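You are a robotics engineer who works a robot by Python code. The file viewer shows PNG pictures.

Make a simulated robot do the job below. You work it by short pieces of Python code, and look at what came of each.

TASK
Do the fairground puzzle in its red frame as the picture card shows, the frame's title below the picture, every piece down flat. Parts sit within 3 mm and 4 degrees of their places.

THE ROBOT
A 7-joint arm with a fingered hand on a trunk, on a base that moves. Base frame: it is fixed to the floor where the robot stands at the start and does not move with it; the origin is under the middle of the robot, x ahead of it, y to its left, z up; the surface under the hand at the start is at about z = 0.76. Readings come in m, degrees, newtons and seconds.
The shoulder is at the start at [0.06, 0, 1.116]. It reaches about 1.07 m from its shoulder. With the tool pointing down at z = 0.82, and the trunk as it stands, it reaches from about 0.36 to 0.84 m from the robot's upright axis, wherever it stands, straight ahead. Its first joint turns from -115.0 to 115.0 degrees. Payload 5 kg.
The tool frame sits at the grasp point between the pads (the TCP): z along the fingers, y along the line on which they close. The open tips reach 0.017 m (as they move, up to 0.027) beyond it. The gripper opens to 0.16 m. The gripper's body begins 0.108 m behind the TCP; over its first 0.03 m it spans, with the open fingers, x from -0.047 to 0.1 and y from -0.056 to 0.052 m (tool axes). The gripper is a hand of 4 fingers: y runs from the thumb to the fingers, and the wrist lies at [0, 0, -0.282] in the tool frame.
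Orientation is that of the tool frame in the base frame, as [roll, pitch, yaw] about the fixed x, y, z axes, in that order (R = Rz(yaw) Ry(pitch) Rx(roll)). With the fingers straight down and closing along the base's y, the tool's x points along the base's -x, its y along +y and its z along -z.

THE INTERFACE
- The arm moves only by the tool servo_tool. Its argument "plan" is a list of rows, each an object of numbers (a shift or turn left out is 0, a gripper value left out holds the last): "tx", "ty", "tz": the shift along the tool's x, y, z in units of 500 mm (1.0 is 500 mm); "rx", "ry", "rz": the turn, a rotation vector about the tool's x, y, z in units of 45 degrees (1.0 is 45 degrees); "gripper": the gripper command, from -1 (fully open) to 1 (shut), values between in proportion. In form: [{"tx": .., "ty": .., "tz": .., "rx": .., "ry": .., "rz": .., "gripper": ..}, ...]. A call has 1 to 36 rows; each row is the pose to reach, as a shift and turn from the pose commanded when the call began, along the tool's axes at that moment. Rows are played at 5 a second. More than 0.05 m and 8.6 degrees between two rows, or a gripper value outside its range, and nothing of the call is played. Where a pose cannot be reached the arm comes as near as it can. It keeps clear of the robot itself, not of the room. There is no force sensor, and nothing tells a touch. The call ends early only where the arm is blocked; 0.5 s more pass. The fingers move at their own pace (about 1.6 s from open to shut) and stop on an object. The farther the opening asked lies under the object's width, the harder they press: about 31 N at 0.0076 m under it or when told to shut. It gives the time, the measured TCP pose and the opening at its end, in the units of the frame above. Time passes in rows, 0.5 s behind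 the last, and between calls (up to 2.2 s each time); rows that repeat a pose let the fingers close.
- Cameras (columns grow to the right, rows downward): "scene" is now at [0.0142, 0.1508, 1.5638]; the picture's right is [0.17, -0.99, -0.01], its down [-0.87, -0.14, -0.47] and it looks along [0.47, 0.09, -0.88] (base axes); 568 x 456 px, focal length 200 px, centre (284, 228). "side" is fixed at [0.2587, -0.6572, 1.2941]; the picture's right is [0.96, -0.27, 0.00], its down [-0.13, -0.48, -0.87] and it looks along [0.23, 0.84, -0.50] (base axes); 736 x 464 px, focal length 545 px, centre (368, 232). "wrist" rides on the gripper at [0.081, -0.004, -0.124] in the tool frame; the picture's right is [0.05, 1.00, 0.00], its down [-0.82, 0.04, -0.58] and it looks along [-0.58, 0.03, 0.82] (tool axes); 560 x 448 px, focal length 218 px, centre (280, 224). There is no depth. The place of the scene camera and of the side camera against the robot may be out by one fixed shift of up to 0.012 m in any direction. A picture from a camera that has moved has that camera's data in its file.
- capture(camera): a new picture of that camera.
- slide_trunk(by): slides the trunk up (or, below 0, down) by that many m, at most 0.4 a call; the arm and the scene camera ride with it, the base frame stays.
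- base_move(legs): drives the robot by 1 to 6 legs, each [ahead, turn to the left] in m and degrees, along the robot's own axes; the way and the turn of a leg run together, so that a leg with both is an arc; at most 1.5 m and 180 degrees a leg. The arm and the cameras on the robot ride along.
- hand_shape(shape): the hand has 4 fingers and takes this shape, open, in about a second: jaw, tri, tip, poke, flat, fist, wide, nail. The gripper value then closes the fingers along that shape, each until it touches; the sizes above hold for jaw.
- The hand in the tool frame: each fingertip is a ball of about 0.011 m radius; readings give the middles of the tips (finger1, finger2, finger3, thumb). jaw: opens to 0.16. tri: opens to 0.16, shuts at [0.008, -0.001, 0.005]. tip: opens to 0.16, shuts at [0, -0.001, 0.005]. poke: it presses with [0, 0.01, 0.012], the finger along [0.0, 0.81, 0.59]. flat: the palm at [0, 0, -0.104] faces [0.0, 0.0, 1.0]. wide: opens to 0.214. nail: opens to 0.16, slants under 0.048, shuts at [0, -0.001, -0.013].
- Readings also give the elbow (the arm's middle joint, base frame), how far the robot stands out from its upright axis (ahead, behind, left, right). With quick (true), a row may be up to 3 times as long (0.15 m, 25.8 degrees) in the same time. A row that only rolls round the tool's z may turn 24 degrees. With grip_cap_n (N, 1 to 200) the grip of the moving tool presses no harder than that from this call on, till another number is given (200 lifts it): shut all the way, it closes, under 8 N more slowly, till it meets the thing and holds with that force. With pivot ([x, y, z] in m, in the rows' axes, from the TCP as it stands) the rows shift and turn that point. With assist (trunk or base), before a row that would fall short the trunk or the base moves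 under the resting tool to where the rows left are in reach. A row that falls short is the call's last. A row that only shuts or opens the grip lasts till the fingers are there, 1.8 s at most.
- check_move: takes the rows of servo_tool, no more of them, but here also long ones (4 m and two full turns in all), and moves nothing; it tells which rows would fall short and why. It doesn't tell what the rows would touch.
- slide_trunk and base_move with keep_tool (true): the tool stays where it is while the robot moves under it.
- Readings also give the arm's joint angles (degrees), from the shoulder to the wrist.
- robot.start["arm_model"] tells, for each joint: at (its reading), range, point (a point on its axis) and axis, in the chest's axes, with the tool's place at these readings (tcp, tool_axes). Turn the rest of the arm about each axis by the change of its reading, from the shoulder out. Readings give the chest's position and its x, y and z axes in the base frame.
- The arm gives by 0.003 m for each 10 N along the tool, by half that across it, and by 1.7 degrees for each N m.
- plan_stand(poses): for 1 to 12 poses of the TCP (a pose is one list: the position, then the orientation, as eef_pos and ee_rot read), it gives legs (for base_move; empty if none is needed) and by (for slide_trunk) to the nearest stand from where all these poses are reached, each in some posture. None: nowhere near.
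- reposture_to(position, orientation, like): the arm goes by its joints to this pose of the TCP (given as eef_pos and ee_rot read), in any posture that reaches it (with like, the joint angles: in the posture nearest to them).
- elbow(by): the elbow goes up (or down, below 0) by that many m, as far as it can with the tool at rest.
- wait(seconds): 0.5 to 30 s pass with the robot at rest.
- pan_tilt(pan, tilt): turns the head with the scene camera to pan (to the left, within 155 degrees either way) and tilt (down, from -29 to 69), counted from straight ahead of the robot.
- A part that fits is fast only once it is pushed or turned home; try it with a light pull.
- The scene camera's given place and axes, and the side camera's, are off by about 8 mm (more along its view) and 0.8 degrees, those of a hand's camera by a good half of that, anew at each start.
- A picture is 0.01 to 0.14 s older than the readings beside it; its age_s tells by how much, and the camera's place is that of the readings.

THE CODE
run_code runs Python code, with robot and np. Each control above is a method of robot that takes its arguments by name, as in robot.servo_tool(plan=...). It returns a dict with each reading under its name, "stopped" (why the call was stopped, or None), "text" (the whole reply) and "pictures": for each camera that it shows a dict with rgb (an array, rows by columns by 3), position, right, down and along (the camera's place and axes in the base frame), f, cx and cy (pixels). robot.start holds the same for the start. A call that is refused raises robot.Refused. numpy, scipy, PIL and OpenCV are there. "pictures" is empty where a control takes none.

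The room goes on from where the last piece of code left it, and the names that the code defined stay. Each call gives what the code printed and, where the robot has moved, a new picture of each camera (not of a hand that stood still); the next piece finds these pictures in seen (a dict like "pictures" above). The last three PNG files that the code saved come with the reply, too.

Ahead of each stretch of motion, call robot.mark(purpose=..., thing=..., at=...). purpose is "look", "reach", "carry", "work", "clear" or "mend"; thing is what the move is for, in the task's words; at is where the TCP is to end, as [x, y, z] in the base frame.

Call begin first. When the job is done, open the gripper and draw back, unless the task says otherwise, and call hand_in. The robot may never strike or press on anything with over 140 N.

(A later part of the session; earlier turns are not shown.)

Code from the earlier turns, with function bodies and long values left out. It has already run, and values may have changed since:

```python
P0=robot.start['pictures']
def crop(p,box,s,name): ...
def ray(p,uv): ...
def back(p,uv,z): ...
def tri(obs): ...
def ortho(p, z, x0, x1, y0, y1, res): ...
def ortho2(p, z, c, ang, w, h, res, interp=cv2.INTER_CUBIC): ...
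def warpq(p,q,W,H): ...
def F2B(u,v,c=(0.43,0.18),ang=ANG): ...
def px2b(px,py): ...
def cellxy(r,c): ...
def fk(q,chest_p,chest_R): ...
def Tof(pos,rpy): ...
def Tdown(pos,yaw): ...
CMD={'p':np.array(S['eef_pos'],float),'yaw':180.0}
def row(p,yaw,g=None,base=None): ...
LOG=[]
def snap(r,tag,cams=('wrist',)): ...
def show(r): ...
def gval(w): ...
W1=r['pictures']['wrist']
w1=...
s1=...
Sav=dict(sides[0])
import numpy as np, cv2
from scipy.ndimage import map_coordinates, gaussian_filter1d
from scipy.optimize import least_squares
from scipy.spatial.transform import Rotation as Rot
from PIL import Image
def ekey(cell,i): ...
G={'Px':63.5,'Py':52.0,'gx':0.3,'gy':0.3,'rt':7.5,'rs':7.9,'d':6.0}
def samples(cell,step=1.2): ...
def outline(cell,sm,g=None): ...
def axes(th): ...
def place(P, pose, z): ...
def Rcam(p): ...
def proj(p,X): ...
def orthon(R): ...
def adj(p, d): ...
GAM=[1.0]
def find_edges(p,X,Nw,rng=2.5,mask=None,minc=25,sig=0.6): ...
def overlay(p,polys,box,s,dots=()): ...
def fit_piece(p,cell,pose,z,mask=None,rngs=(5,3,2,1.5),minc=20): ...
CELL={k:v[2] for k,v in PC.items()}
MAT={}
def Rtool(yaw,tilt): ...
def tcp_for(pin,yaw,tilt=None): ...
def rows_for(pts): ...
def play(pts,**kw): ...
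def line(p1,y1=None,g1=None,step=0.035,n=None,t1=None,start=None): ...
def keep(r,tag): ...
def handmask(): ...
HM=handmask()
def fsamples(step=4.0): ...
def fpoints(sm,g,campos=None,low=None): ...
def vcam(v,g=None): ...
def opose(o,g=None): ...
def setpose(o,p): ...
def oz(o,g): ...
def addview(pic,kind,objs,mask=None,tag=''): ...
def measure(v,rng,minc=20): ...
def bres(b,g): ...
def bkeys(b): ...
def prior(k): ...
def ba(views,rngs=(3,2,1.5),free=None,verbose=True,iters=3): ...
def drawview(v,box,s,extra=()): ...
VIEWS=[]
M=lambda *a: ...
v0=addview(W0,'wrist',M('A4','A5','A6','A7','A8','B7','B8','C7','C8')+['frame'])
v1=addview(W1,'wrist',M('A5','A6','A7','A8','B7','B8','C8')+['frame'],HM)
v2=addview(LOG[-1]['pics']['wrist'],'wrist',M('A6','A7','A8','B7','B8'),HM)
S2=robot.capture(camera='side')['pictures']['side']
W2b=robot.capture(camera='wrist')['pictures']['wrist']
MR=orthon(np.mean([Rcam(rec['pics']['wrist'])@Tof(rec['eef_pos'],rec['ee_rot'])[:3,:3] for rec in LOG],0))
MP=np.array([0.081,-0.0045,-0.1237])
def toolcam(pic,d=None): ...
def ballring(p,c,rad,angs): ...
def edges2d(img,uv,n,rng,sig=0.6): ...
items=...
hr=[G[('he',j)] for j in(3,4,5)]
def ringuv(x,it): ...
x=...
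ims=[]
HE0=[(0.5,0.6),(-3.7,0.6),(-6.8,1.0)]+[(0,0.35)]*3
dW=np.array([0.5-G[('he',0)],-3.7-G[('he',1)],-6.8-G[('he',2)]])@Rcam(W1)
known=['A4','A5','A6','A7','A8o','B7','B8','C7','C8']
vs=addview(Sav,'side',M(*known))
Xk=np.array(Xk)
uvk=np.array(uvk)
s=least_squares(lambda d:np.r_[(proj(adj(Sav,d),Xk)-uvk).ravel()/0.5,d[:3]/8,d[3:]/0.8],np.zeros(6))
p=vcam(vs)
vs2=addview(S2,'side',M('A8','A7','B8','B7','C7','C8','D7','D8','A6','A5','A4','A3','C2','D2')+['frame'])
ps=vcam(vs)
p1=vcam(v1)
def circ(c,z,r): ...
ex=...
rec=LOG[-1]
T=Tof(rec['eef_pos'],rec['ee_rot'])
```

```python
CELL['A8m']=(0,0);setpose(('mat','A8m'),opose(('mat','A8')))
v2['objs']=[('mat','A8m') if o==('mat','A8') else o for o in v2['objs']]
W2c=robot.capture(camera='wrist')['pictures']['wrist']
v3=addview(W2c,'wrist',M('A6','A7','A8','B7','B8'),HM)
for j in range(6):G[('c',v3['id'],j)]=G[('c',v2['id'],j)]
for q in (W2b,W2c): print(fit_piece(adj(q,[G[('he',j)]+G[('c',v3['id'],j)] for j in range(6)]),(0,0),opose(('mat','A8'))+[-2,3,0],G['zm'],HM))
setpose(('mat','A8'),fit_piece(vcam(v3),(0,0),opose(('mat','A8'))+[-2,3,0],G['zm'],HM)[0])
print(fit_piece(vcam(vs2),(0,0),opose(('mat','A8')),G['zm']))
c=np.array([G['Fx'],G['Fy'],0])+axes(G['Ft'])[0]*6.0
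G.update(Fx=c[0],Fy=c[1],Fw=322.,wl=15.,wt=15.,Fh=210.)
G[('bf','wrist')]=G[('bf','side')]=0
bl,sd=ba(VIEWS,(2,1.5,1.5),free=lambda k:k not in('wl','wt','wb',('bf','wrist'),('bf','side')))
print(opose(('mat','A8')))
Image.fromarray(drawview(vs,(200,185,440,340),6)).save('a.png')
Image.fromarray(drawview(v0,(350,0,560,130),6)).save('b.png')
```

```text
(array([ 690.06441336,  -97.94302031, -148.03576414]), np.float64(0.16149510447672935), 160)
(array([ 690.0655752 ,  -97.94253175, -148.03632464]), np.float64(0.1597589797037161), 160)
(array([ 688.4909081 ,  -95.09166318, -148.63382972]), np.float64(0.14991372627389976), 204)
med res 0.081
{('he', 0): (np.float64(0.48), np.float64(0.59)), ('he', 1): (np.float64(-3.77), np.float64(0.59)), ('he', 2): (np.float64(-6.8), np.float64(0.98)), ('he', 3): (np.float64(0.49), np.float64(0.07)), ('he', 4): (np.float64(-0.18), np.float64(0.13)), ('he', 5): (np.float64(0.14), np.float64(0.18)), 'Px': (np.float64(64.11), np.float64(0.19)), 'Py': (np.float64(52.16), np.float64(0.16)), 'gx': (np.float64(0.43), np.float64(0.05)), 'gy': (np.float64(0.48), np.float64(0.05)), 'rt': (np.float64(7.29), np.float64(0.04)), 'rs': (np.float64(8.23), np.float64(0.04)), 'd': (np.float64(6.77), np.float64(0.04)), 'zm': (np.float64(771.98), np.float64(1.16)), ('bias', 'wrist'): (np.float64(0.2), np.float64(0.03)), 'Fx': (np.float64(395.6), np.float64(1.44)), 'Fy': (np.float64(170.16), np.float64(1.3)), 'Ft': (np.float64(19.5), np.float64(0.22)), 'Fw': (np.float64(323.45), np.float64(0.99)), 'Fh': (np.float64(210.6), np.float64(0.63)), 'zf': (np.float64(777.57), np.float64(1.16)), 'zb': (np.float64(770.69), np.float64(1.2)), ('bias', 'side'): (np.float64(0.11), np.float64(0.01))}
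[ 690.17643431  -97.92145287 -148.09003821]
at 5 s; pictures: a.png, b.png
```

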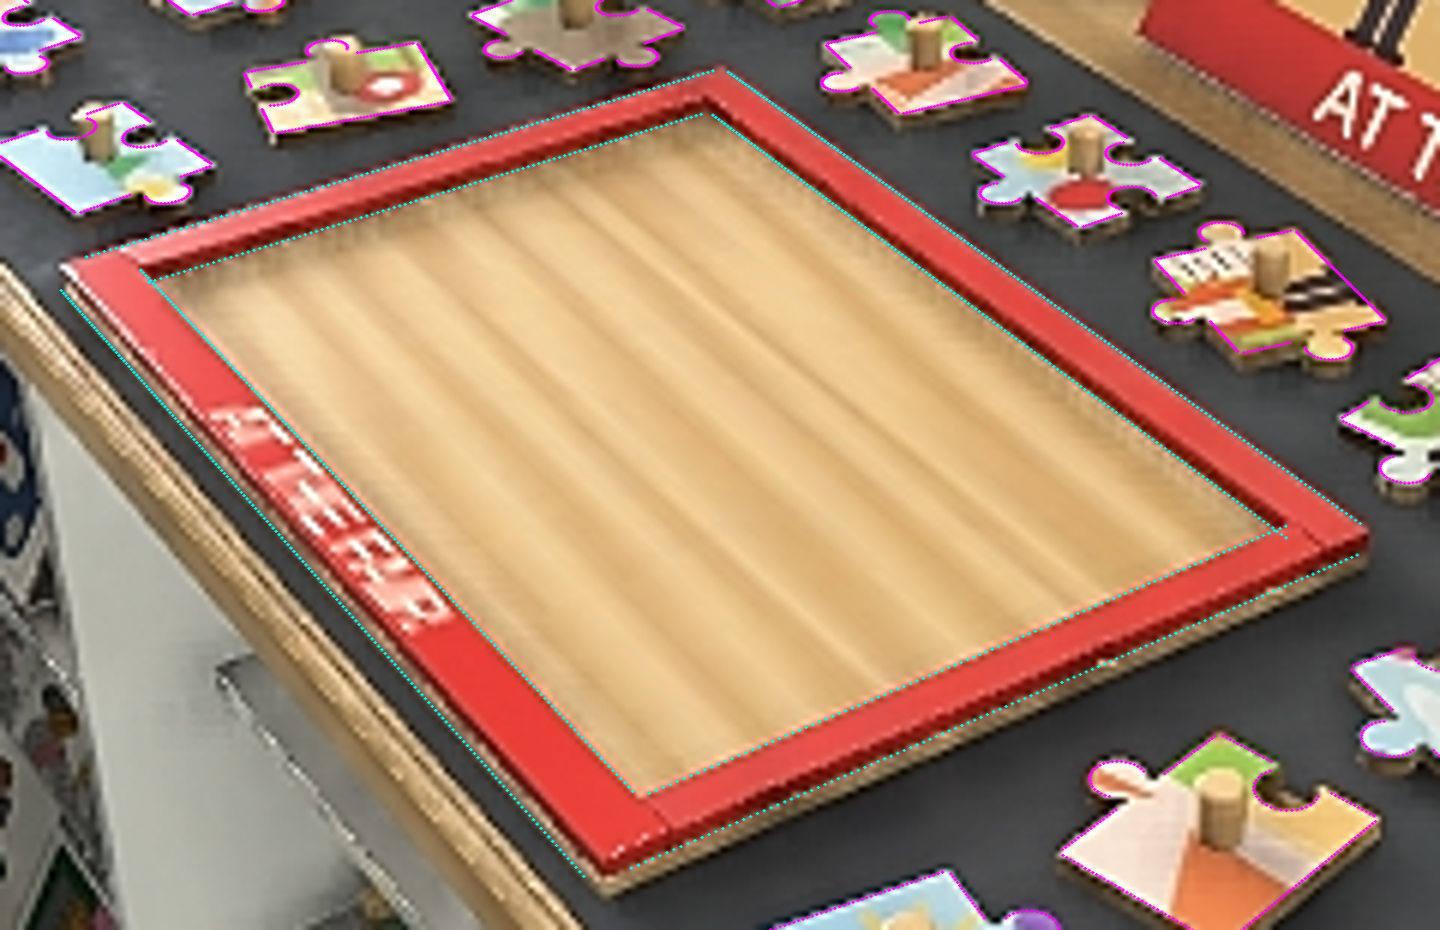

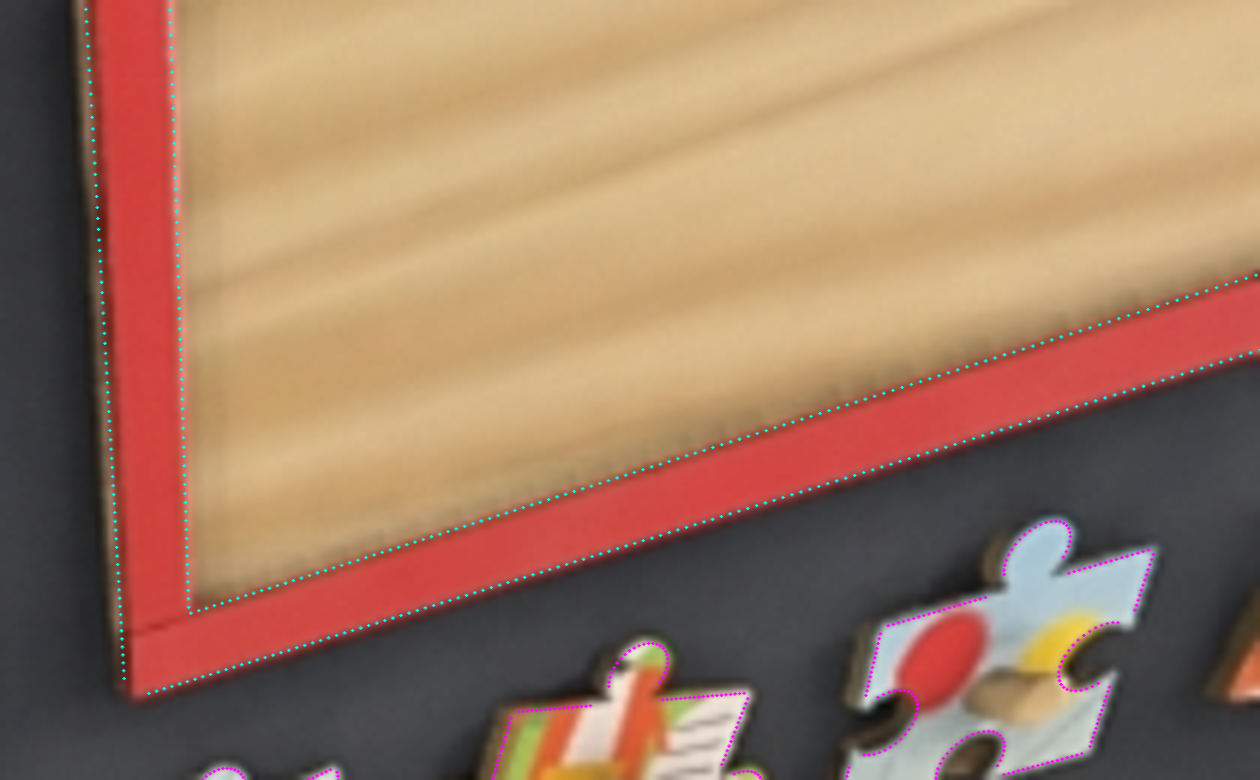

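```python
robot.mark(purpose='reach',thing='puzzle piece with the red flags (top-left corner)',at=[0.687,-0.093,0.79])
r=play(line(tcp_for([0.687,-0.093,0.808],180),n=3));show(r);rec=snap(r,'A8_hover2',('wrist','side'))
v4=addview(rec['pics']['wrist'],'wrist',M('A6','A7','B7','B8'),HM)
ba([v4],(3,2,1.5),free=lambda k:k[0]=='c',verbose=False);print([round(float(G[('c',v4['id'],j)]),2) for j in range(6)])
def search(p,k,pose,z,mask=None,span=6):
    best=None
    for dx in np.arange(-span,span+1,6):
      for dy in np.arange(-span,span+1,6):
        c=fit_piece(p,CELL[k],np.array(pose)+[dx,dy,0],z,mask)
        if best is None or c[2]>best[2]:best=c
    return best
print(search(vcam(v4),'A8',[687,-93,-148],G['zm'],HM,12))
sidecam=lambda pic: adj(pic,[G[('c',vs['id'],j)] for j in range(6)])
print(search(sidecam(rec['pics']['side']),'A8',[687,-93,-148],G['zm'],None,12), rec['pics']['wrist']['age_s'],rec['pics']['side']['age_s'])
```

```text
{'stopped': None, 'time': 6.3, 'eef_pos': [0.6871, -0.0895, 0.8129], 'ee_rot': [176.0, 0.1, 179.9], 'width': 0.0285, 'fingertips': [[0.0301, 0.1217, -0.0133], [-0.0003, 0.0243, 0.0066], [-0.0296, 0.1217, -0.0126], [0.0003, -0.0271, 0.0043]], 'joint angles': [13.2, 50.1, 6.7, 83.6, -17.1, 54.8, -111.5]}
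[-0.26, -0.1, 2.14, -0.03, -0.05, -0.04]
(array([ 684.59897836,  -89.82827121, -148.8959778 ]), np.float64(0.0661615344399239), 108)
(array([ 684.67849483,  -89.88515339, -148.7599362 ]), np.float64(0.11635683316700646), 177) 0.089 0.101
at 6 s; pictures: scene, wrist, side
```

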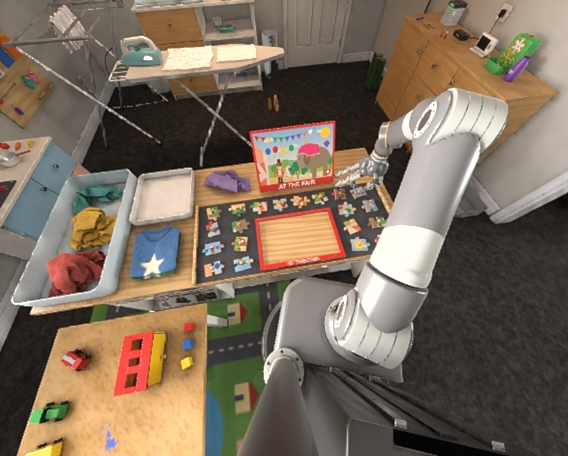

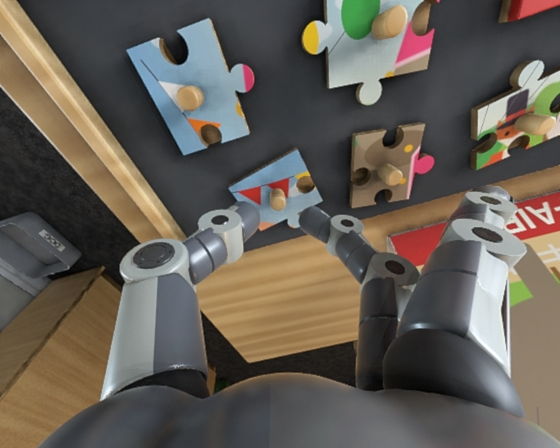

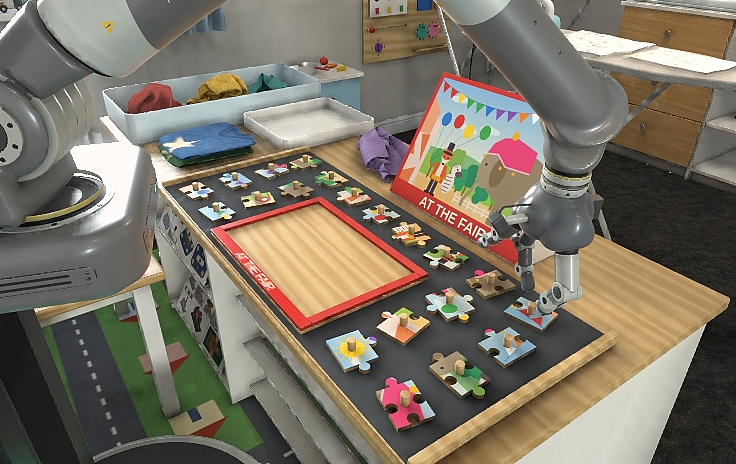

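```python
setpose(('mat','A8'),[684.6,-89.85,-148.85]);v4['objs'].append(('mat','A8'))
v3['objs']=[('mat','A8m') if o==('mat','A8') else o for o in v3['objs']]
vs2['objs'].remove(('mat','A8'));VIEWS_USE=[v0,v1,v2,vs,v4]
def tool_of(p):
    tc=toolcam(p);R=orthon(Rcam(p)).T@Rcam(tc);return p['position']-R@tc['position'],R
def given_tool(p):
    R=orthon(Rcam(p)).T@MR;return p['position']-R@MP,R
def eul(R):
    e=Rot.from_matrix(R).as_euler('xyz',degrees=True);e[0]%=360;e[2]%=360;return e
for v,rec in((v0,LOG[0]),(v1,LOG[2]),(v2,LOG[3]),(v4,LOG[4])):
    v['rec']=rec;t,R=tool_of(vcam(v));tg,Rg=given_tool(v['pic']);c=rec['cmd'][0]
    print('vis',((t-c)*1000).round(1),eul(R).round(2),'cam',((tg-c)*1000).round(1),eul(Rg).round(2),'read',((rec['eef_pos']-c)*1000).round(1),rec['ee_rot'])
print(robot.check_move(plan=[{'tz':0.0}])['text'],[(CMD['p']+Rtool(180,4)@f).round(4) for f in np.array(LOG[-1]['fingertips'])])
```

```text
vis [-0.5 -1.1  0.4] [1.8000e+02 2.0000e-02 1.8002e+02] cam [-0.2 -0.9  0.5] [1.7991e+02 9.0000e-02 1.7998e+02] read [0. 0. 0.] [179.9, 0.1, -180.0]
vis [-0.3 -0.4 -2.1] [1.7991e+02 7.0000e-02 1.8001e+02] cam [ 0.2 -0.2 -2.4] [1.7984e+02 1.3000e-01 1.7998e+02] read [ 0.4  0.1 -1.2] [179.9, 0.1, -180.0]
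vis [-1.  -0.8 -2.5] [1.7603e+02 3.0000e-02 1.7990e+02] cam [-1.3 -0.9 -2.3] [ 1.7611e+02 -2.0000e-02  1.7996e+02] read [-1.3 -0.4 -1.9] [176.0, 0.0, 179.9]
vis [ 0.2  0.7 -1.3] [1.7607e+02 1.2000e-01 1.7989e+02] cam [-1.   0.9  0.4] [1.7601e+02 8.0000e-02 1.7989e+02] read [ 0.1  0.9 -0.3] [176.0, 0.1, 179.9]
every row is in reach
fingertips at the last pose, as now bent (base frame): [[0.657, 0.031, 0.834], [0.687, -0.066, 0.808], [0.717, 0.031, 0.834], [0.687, -0.117, 0.806]] [array([0.6569, 0.0301, 0.835 ]), array([ 0.6873, -0.0657,  0.8083]), array([0.7166, 0.0302, 0.8343]), array([ 0.6867, -0.1171,  0.807 ])]
at 6 s; pictures: scene, wrist, side
```

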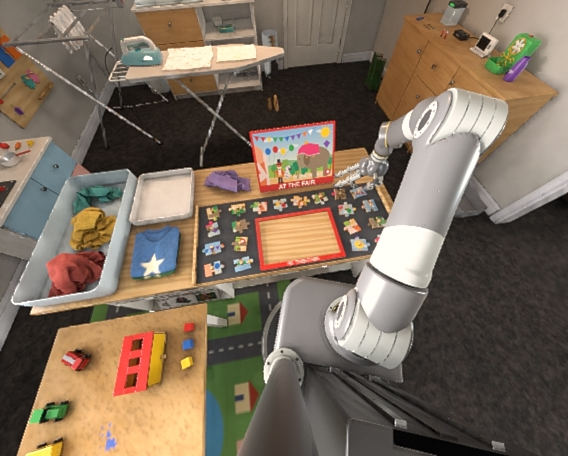

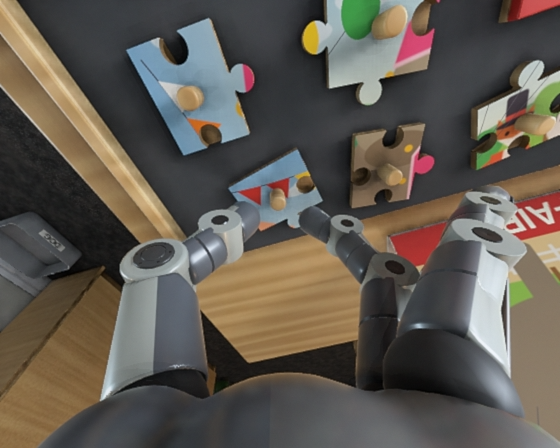

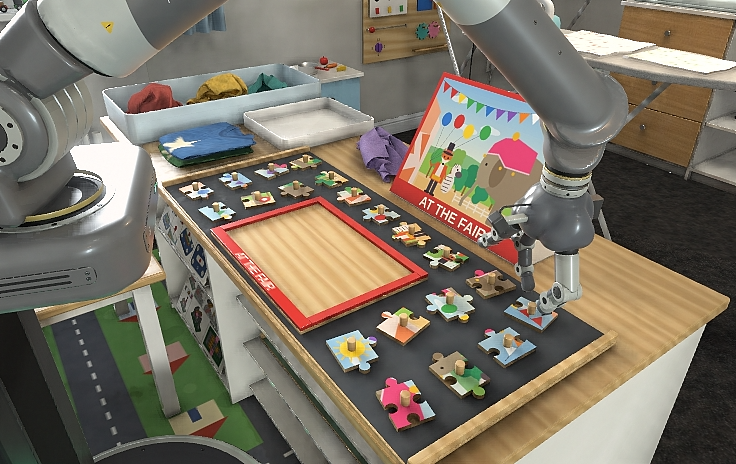

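```python
PIN=np.array([0,-0.0005,0.0055])
def locate(rec,objs,tag='',mask=None,rngs=(3,2,1.5)):
    v=addview(rec['pics']['wrist'],'wrist',objs,HM if mask is None else mask,tag);v['rec']=rec;rec['view']=v
    ba([v],rngs,free=lambda k:k[0]=='c',verbose=False)
    t,R=tool_of(vcam(v));c=rec['cmd'][0]
    v['tool']=(t,R)
    print(rec['tag'],'vis-cmd',((t-c)*1000).round(2),eul(R).round(2),'read-cmd',((rec['eef_pos']-c)*1000).round(1),'pinch',((t+R@PIN)*1000).round(2))
    return v
_pr=prior
def prior(k):
    if isinstance(k,tuple) and k[0]=='c' and VIEWS[k[1]]['kind']=='wrist': return 0,(0.9 if k[2]<3 else 0.08)
    return _pr(k)
tgt=tcp_for([0.6846,-0.08985,0.7853],180)-np.array([0.0,0.0005,-0.0017])
pts=line(tgt+[0,0,0.006],n=2);pts+=line(tgt,n=1,start=pts[-1])
r=play(pts);show(r);rec=snap(r,'A8_down',('wrist','side'))
v=locate(rec,M('A6','A7','B7','B8','A8'))
Image.fromarray(drawview(v,(190,130,370,280),7)).save('a.png');crop(rec['pics']['side'],(470,250,600,350),8,'b.png')
```

```text
{'stopped': None, 'time': 7.2, 'eef_pos': [0.685, -0.0905, 0.795], 'ee_rot': [176.2, 0.2, 179.8], 'width': 0.0286, 'fingertips': [[0.0301, 0.1217, -0.0133], [-0.0003, 0.0243, 0.0066], [-0.0296, 0.1217, -0.0126], [-0.0004, -0.0264, 0.0046]], 'joint angles': [13.3, 51.7, 6.7, 83.6, -16.9, 52.9, -111.0]}
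A8_down vis-cmd [ 0.79 -1.08  1.5 ] [1.7607e+02 2.0000e-02 1.7985e+02] read-cmd [ 0.4 -0.3  2.5] pinch [685.39 -91.44 788.5 ]
at 7 s; pictures: scene, wrist, side, a.png, b.png
```

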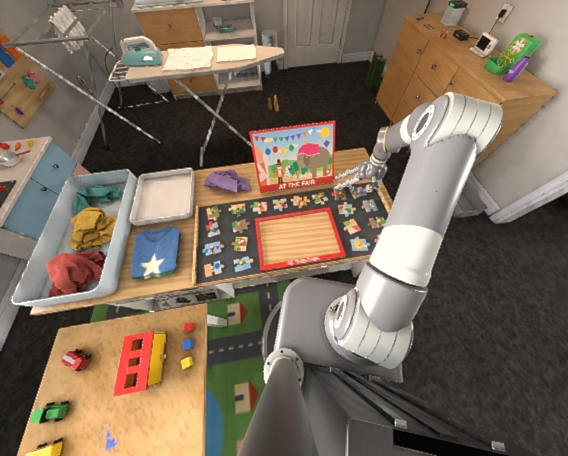

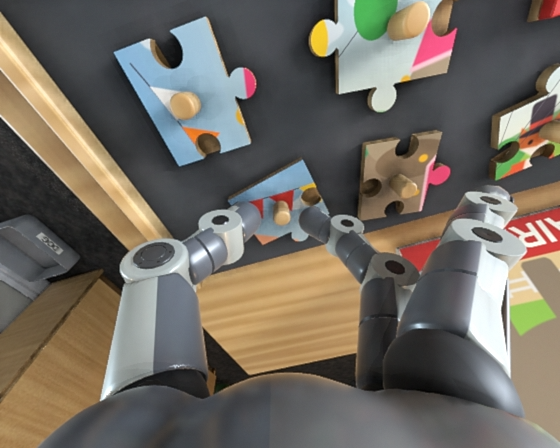

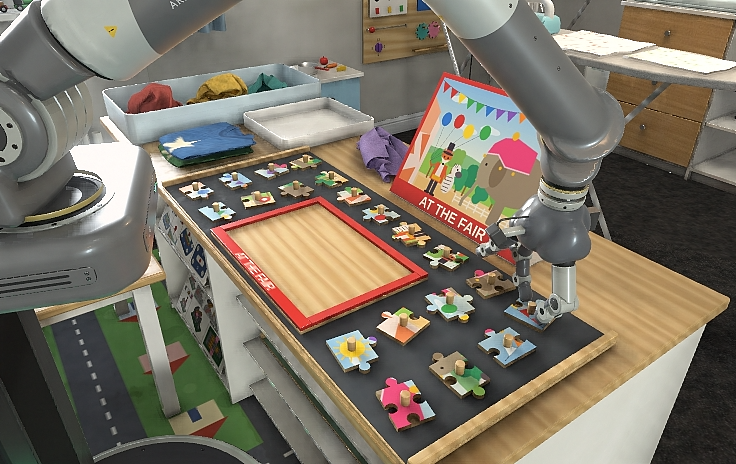

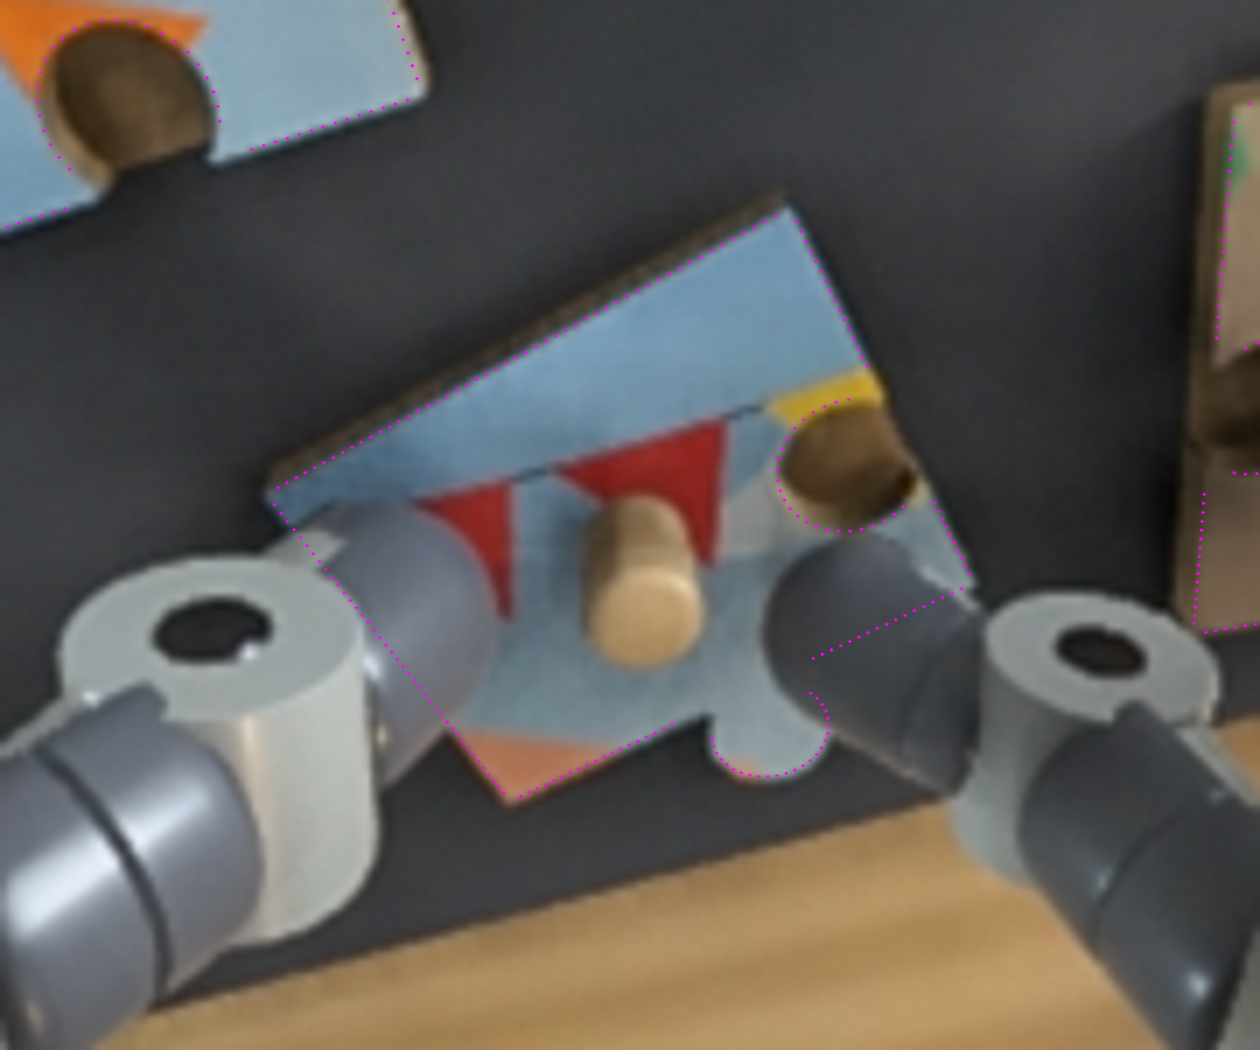

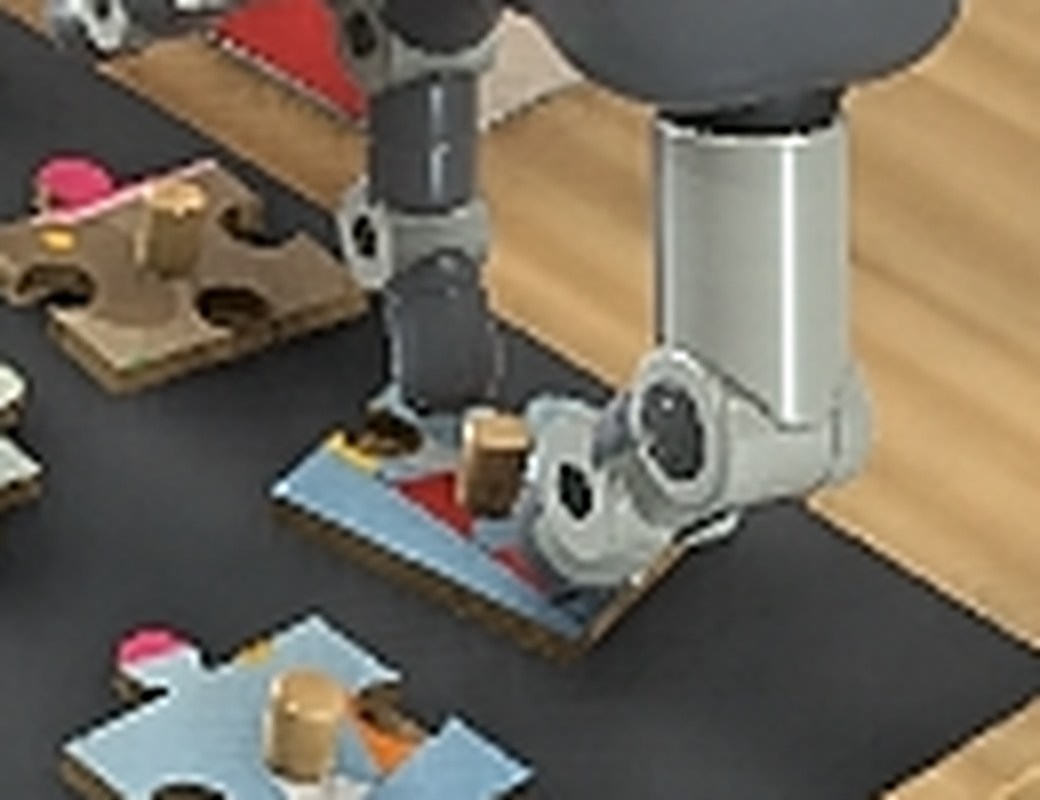

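```python
ims=[]
for rec,pic in((LOG[2],Sav),(LOG[3],S2),(LOG[4],LOG[4]['pics']['side']),(LOG[5],LOG[5]['pics']['side'])):
    v=rec.get('view') or [w for w in VIEWS if w.get('rec') is rec][0]
    t,R=tool_of(vcam(v));p=sidecam(pic);col=[]
    for i,rad in((3,0.012),(1,0.010)):
        c=t+R@np.array(rec['fingertips'][i]);u=proj(p,c).round().astype(int)
        col.append(overlay(p,[(ballring(p,c,rad,np.arange(0,360,15))[0],(255,0,0))],(u[0]-16,u[1]-18,u[0]+16,u[1]+18),11))
    ims.append(np.vstack(col))
Image.fromarray(np.hstack(ims)).save('a.png')
a=[np.array(Image.fromarray(LOG[i]['pics']['wrist']['rgb']).crop((190,190,380,270)).resize((1330,560),Image.BICUBIC)) for i in(4,5)]
Image.fromarray(np.vstack(a)).save('b.png')
for i in(4,5):
    g=cv2.cvtColor(LOG[i]['pics']['wrist']['rgb'],cv2.COLOR_RGB2GRAY).astype(float)
    for (x0,y0) in((220,219),(346,224)):
        w=g[y0-7:y0+8,x0-11:x0+12];w=np.clip(np.median(w[0])*0.6-w,0,None);yy,xx=np.mgrid[:15,:23];print(i,(w*xx).sum()/w.sum()+x0-11,(w*yy).sum()/w.sum()+y0-7)
crop(P0['side'],(435,90,585,215),9,'c.png')
```

```text
4 219.28115712304339 219.38260352684765
4 347.14286613380324 222.97589527345963
5 219.65531508593253 219.4665110686753
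5 347.0940837430073 222.81979996609596
at 7 s; pictures: a.png, b.png, c.png
```

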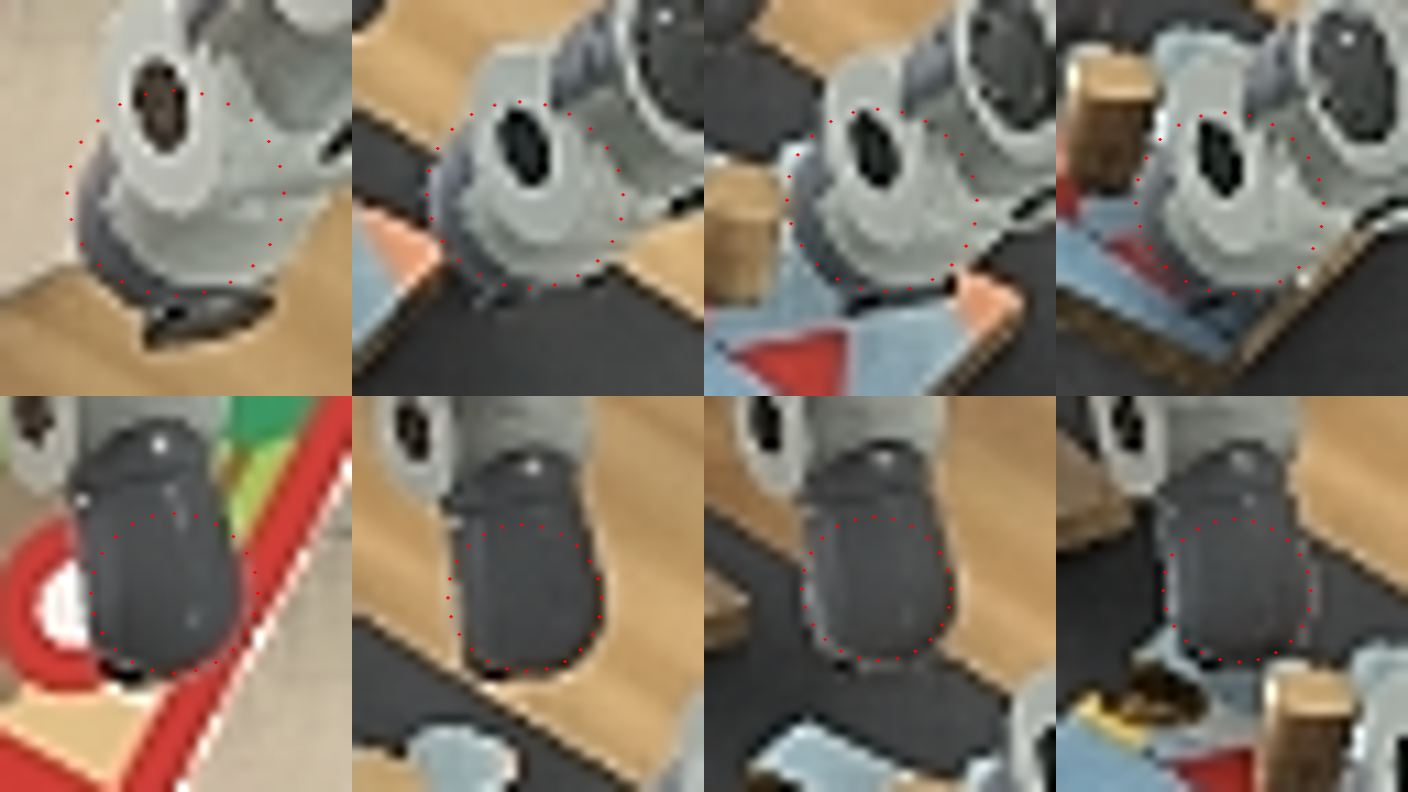

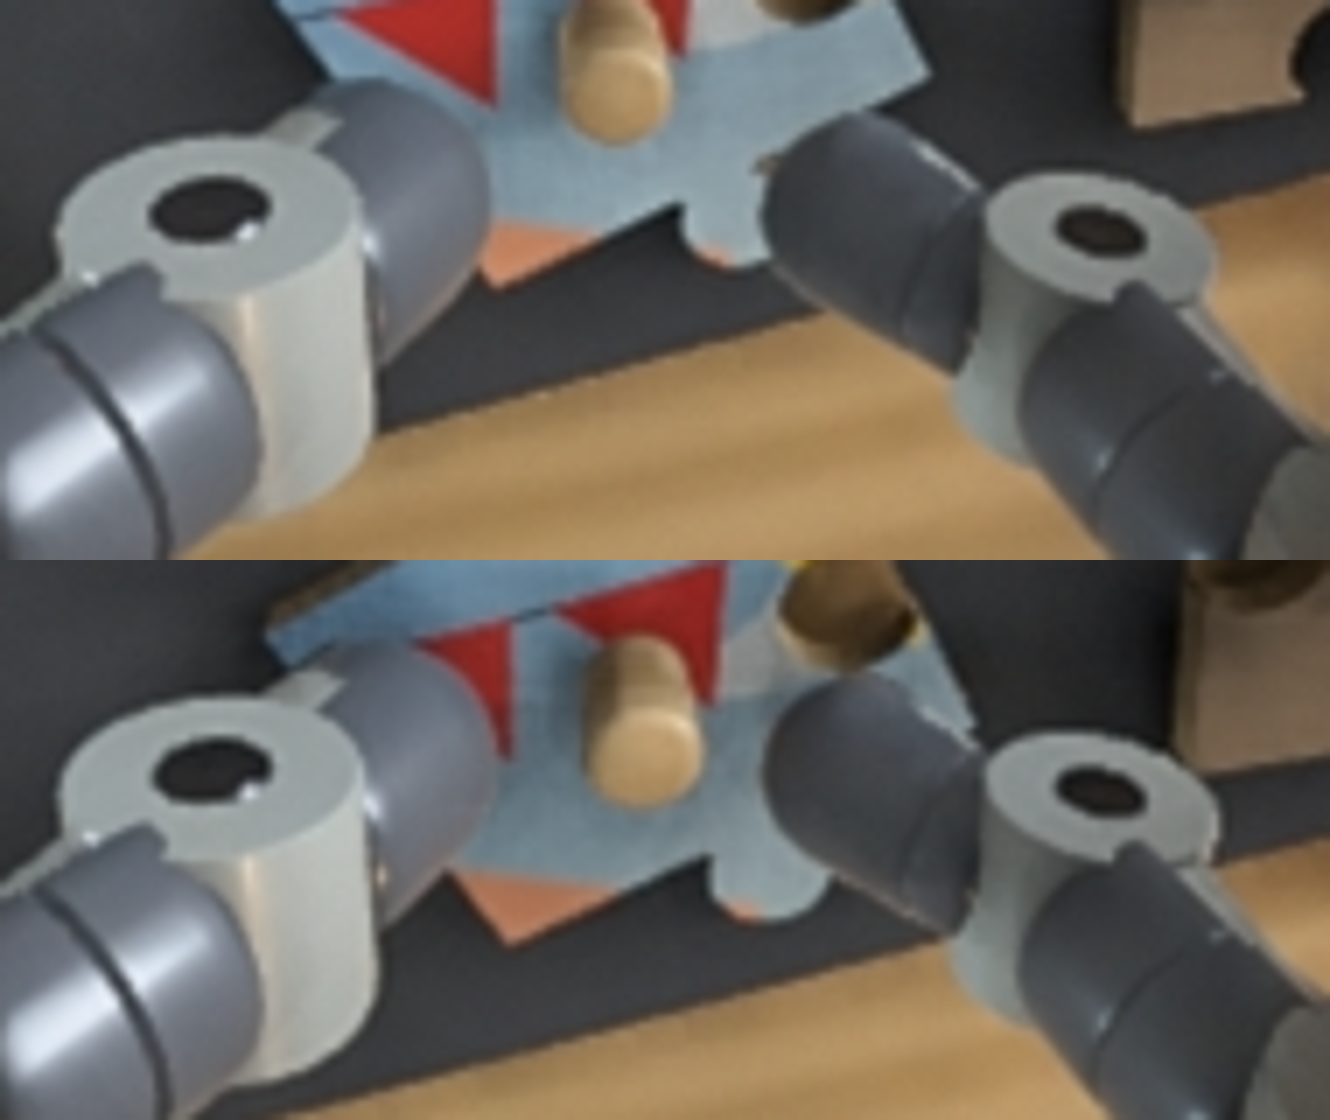

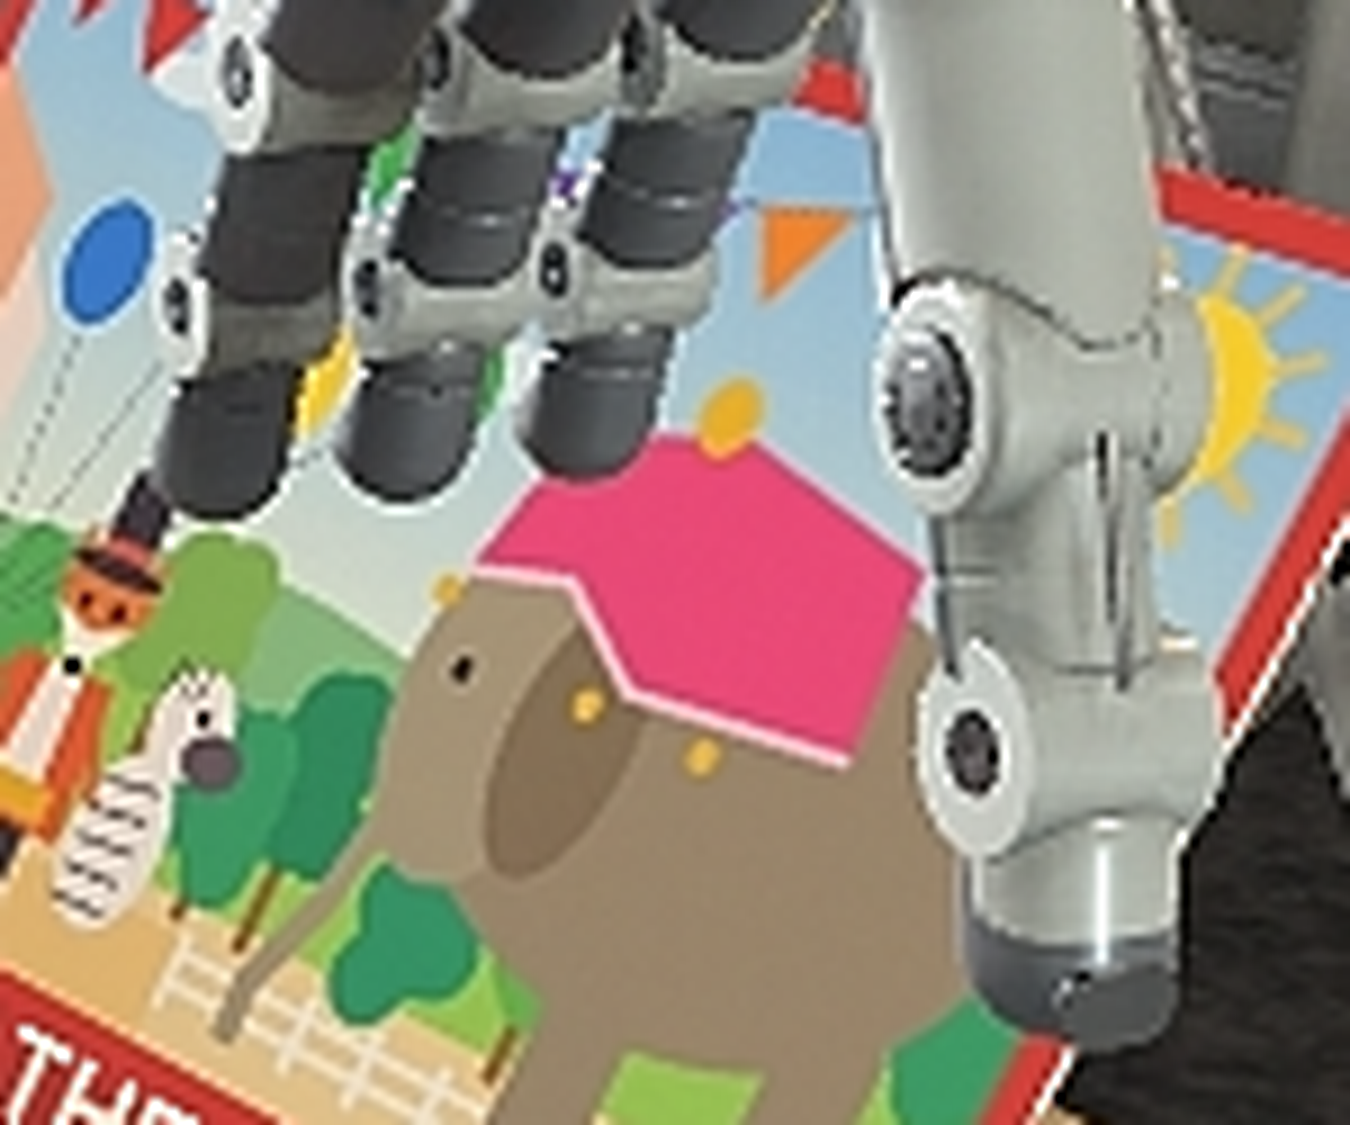

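```python
TILT=2.0
tgt=tcp_for([0.6846,-0.08985,0.789],180);tgt[2]=0.7945
pts=line(tgt,n=1,t1=TILT);pts+=[(tgt,180,TILT,1.0)]*3
r=play(pts,grip_cap_n=10);show(r);rec=snap(r,'A8_shut',('wrist','side'))
v=locate(rec,M('A6','A7','B7','B8'))
Image.fromarray(drawview(v,(190,130,370,280),7)).save('a.png');crop(rec['pics']['side'],(470,250,600,350),8,'b.png')
```

```text
{'stopped': None, 'time': 9.5, 'eef_pos': [0.6852, -0.09, 0.7943], 'ee_rot': [177.6, 0.3, 179.9], 'width': 0.0097, 'fingertips': [[0.03, 0.1048, 0.0], [-0.0003, 0.0142, 0.0061], [-0.0298, 0.1048, 0.0007], [-0.0003, -0.0171, 0.0033]], 'joint angles': [11.9, 51.4, 5.7, 84.2, -17.6, 51.9, -109.2]}
A8_shut vis-cmd [ 1.18  0.   -1.01] [177.63   0.32 179.91] read-cmd [ 0.6 -0.5 -0.2] pinch [685.81 -89.81 787.98]
at 9 s; pictures: scene, wrist, side, a.png, b.png
```

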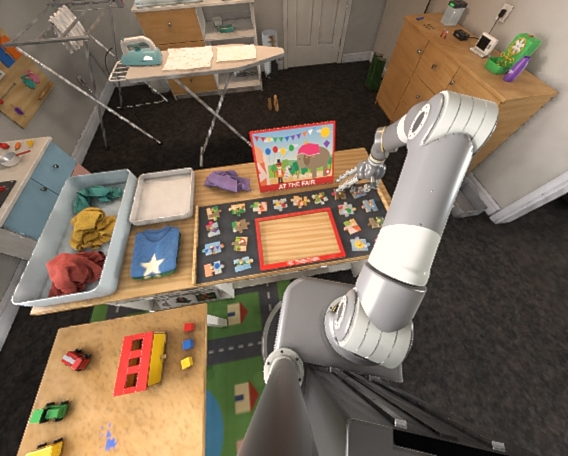

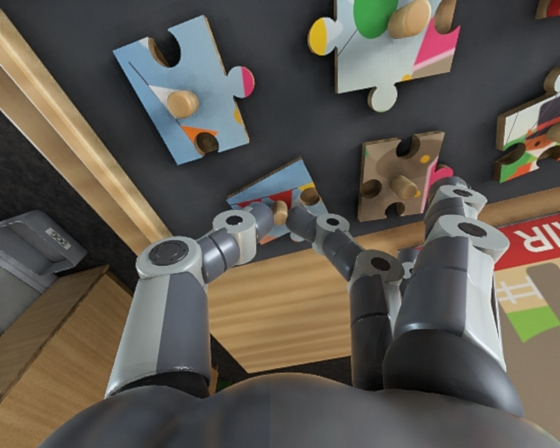

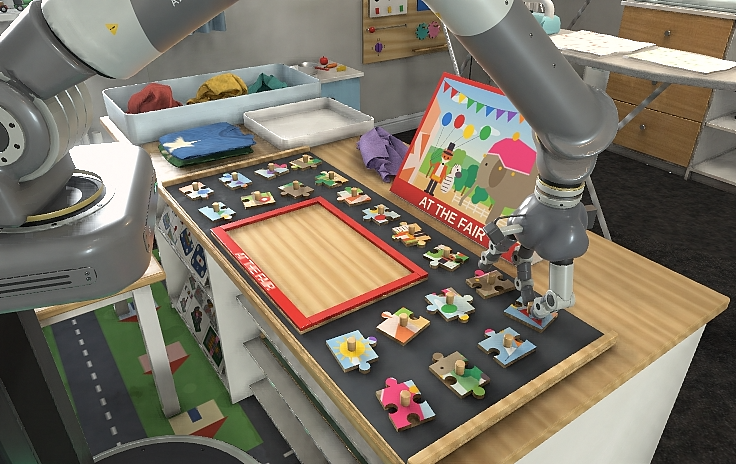

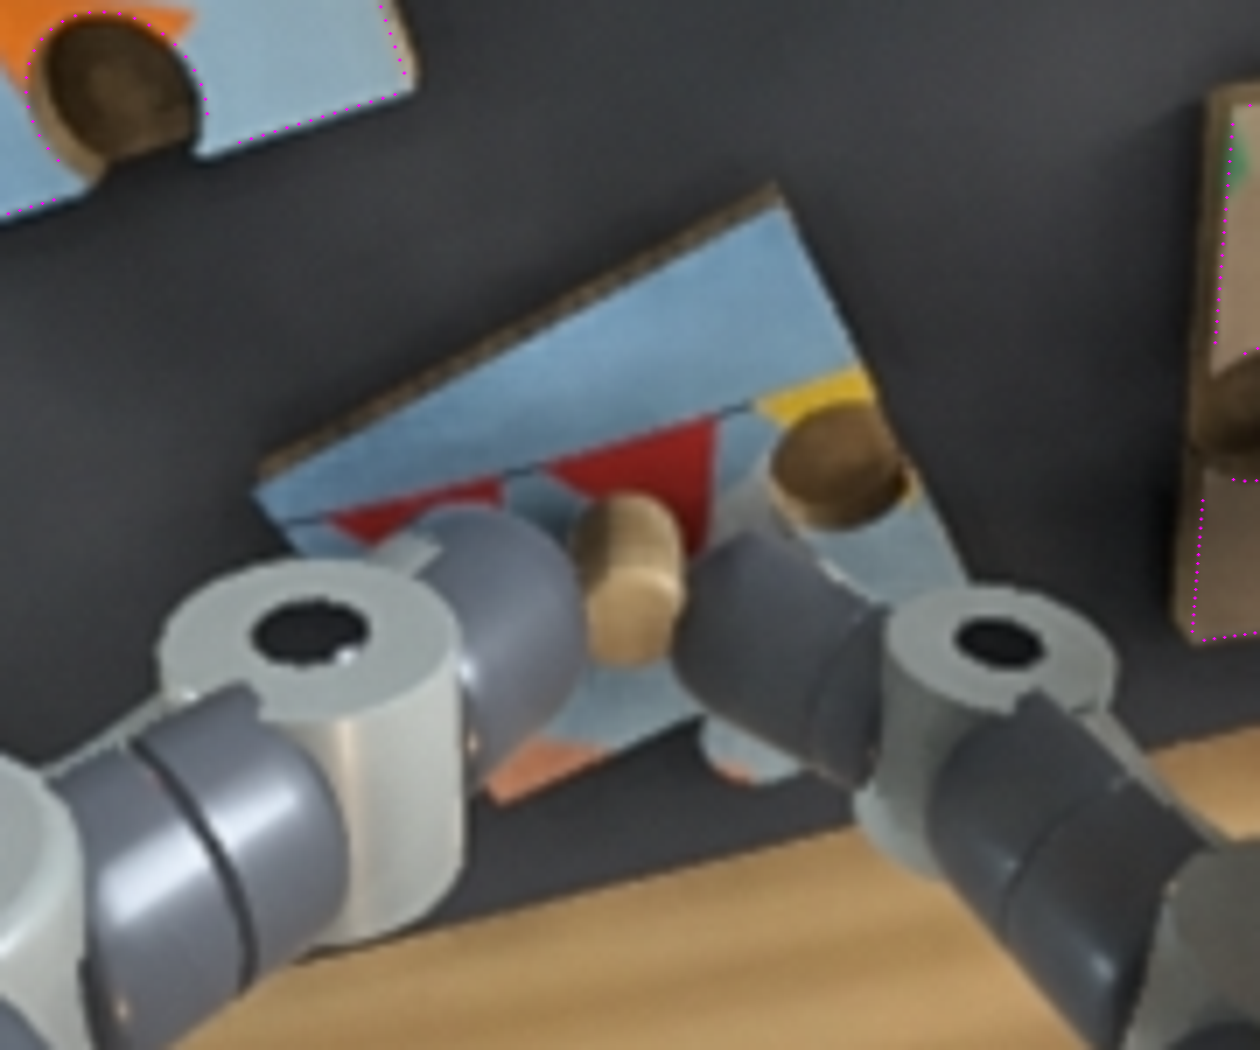

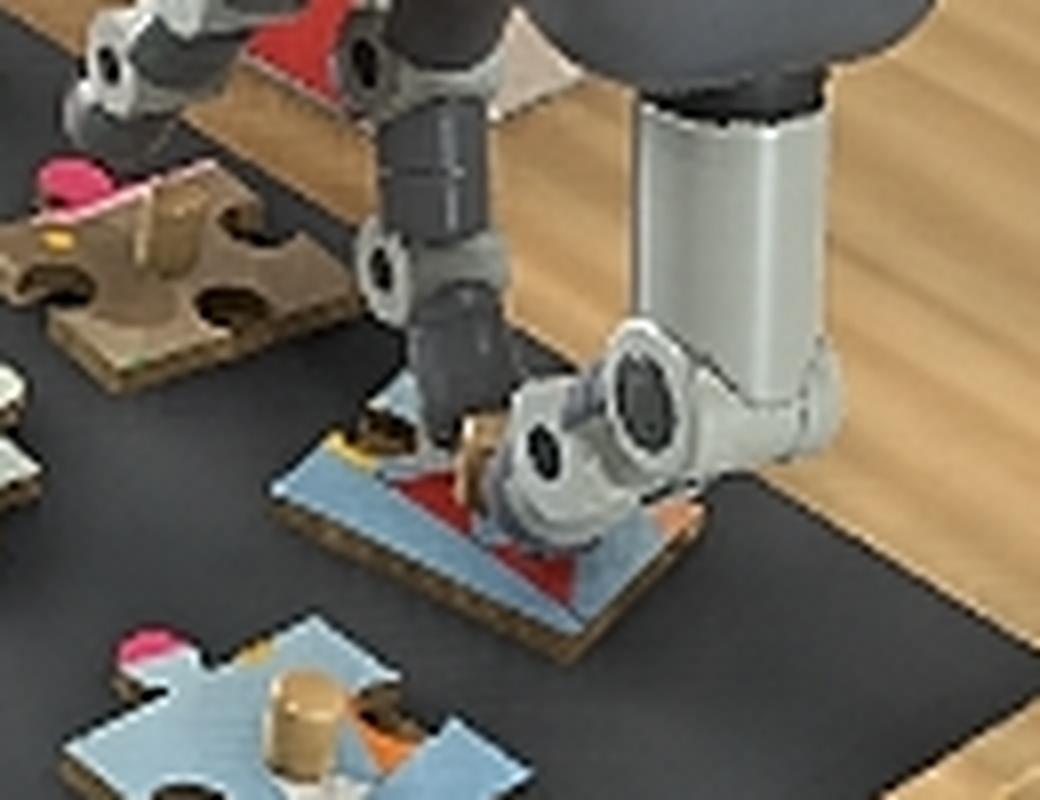

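```python
def cellpose(cell):
    r_,c_=cell;o=np.array([G['Fx'],G['Fy'],0])+np.array([(c_-2)*G['Px'],(1.5-r_)*G['Py']])@axes(G['Ft']);return np.array([o[0],o[1],G['Ft']])
cp=cellpose((0,0));print(cp)
robot.mark(purpose='carry',thing='puzzle piece with the red flags (top-left corner)',at=[cp[0]/1000,cp[1]/1000,0.799])
p0=CMD['p'].copy()
pts=[(p0+[0,0,dz],180,TILT,None) for dz in(0.005,0.015,0.028,0.04)]
r=play(pts);show(r);rec=snap(r,'A8_lift',('wrist','side'))
v=locate(rec,M('A6','A7','B7','B8'))
Image.fromarray(drawview(v,(190,130,370,280),7)).save('a.png');crop(rec['pics']['side'],(470,220,600,340),8,'b.png')
```

```text
[426.54210059 317.14869499  19.5032299 ]
{'stopped': None, 'time': 10.8, 'eef_pos': [0.684, -0.0906, 0.8315], 'ee_rot': [177.8, 0.0, 179.9], 'width': 0.0097, 'fingertips': [[0.0303, 0.1015, 0.0013], [-0.0003, 0.0142, 0.0061], [-0.0306, 0.1011, 0.0016], [-0.0003, -0.0171, 0.0033]], 'joint angles': [11.9, 47.7, 5.8, 84.8, -18.7, 55.8, -110.2]}
A8_lift vis-cmd [-1.32 -0.71 -3.2 ] [1.7790e+02 9.0000e-02 1.7995e+02] read-cmd [-0.6 -1.1 -3. ] pinch [683.29 -90.55 825.79]
at 11 s; pictures: scene, wrist, side, a.png, b.png
```

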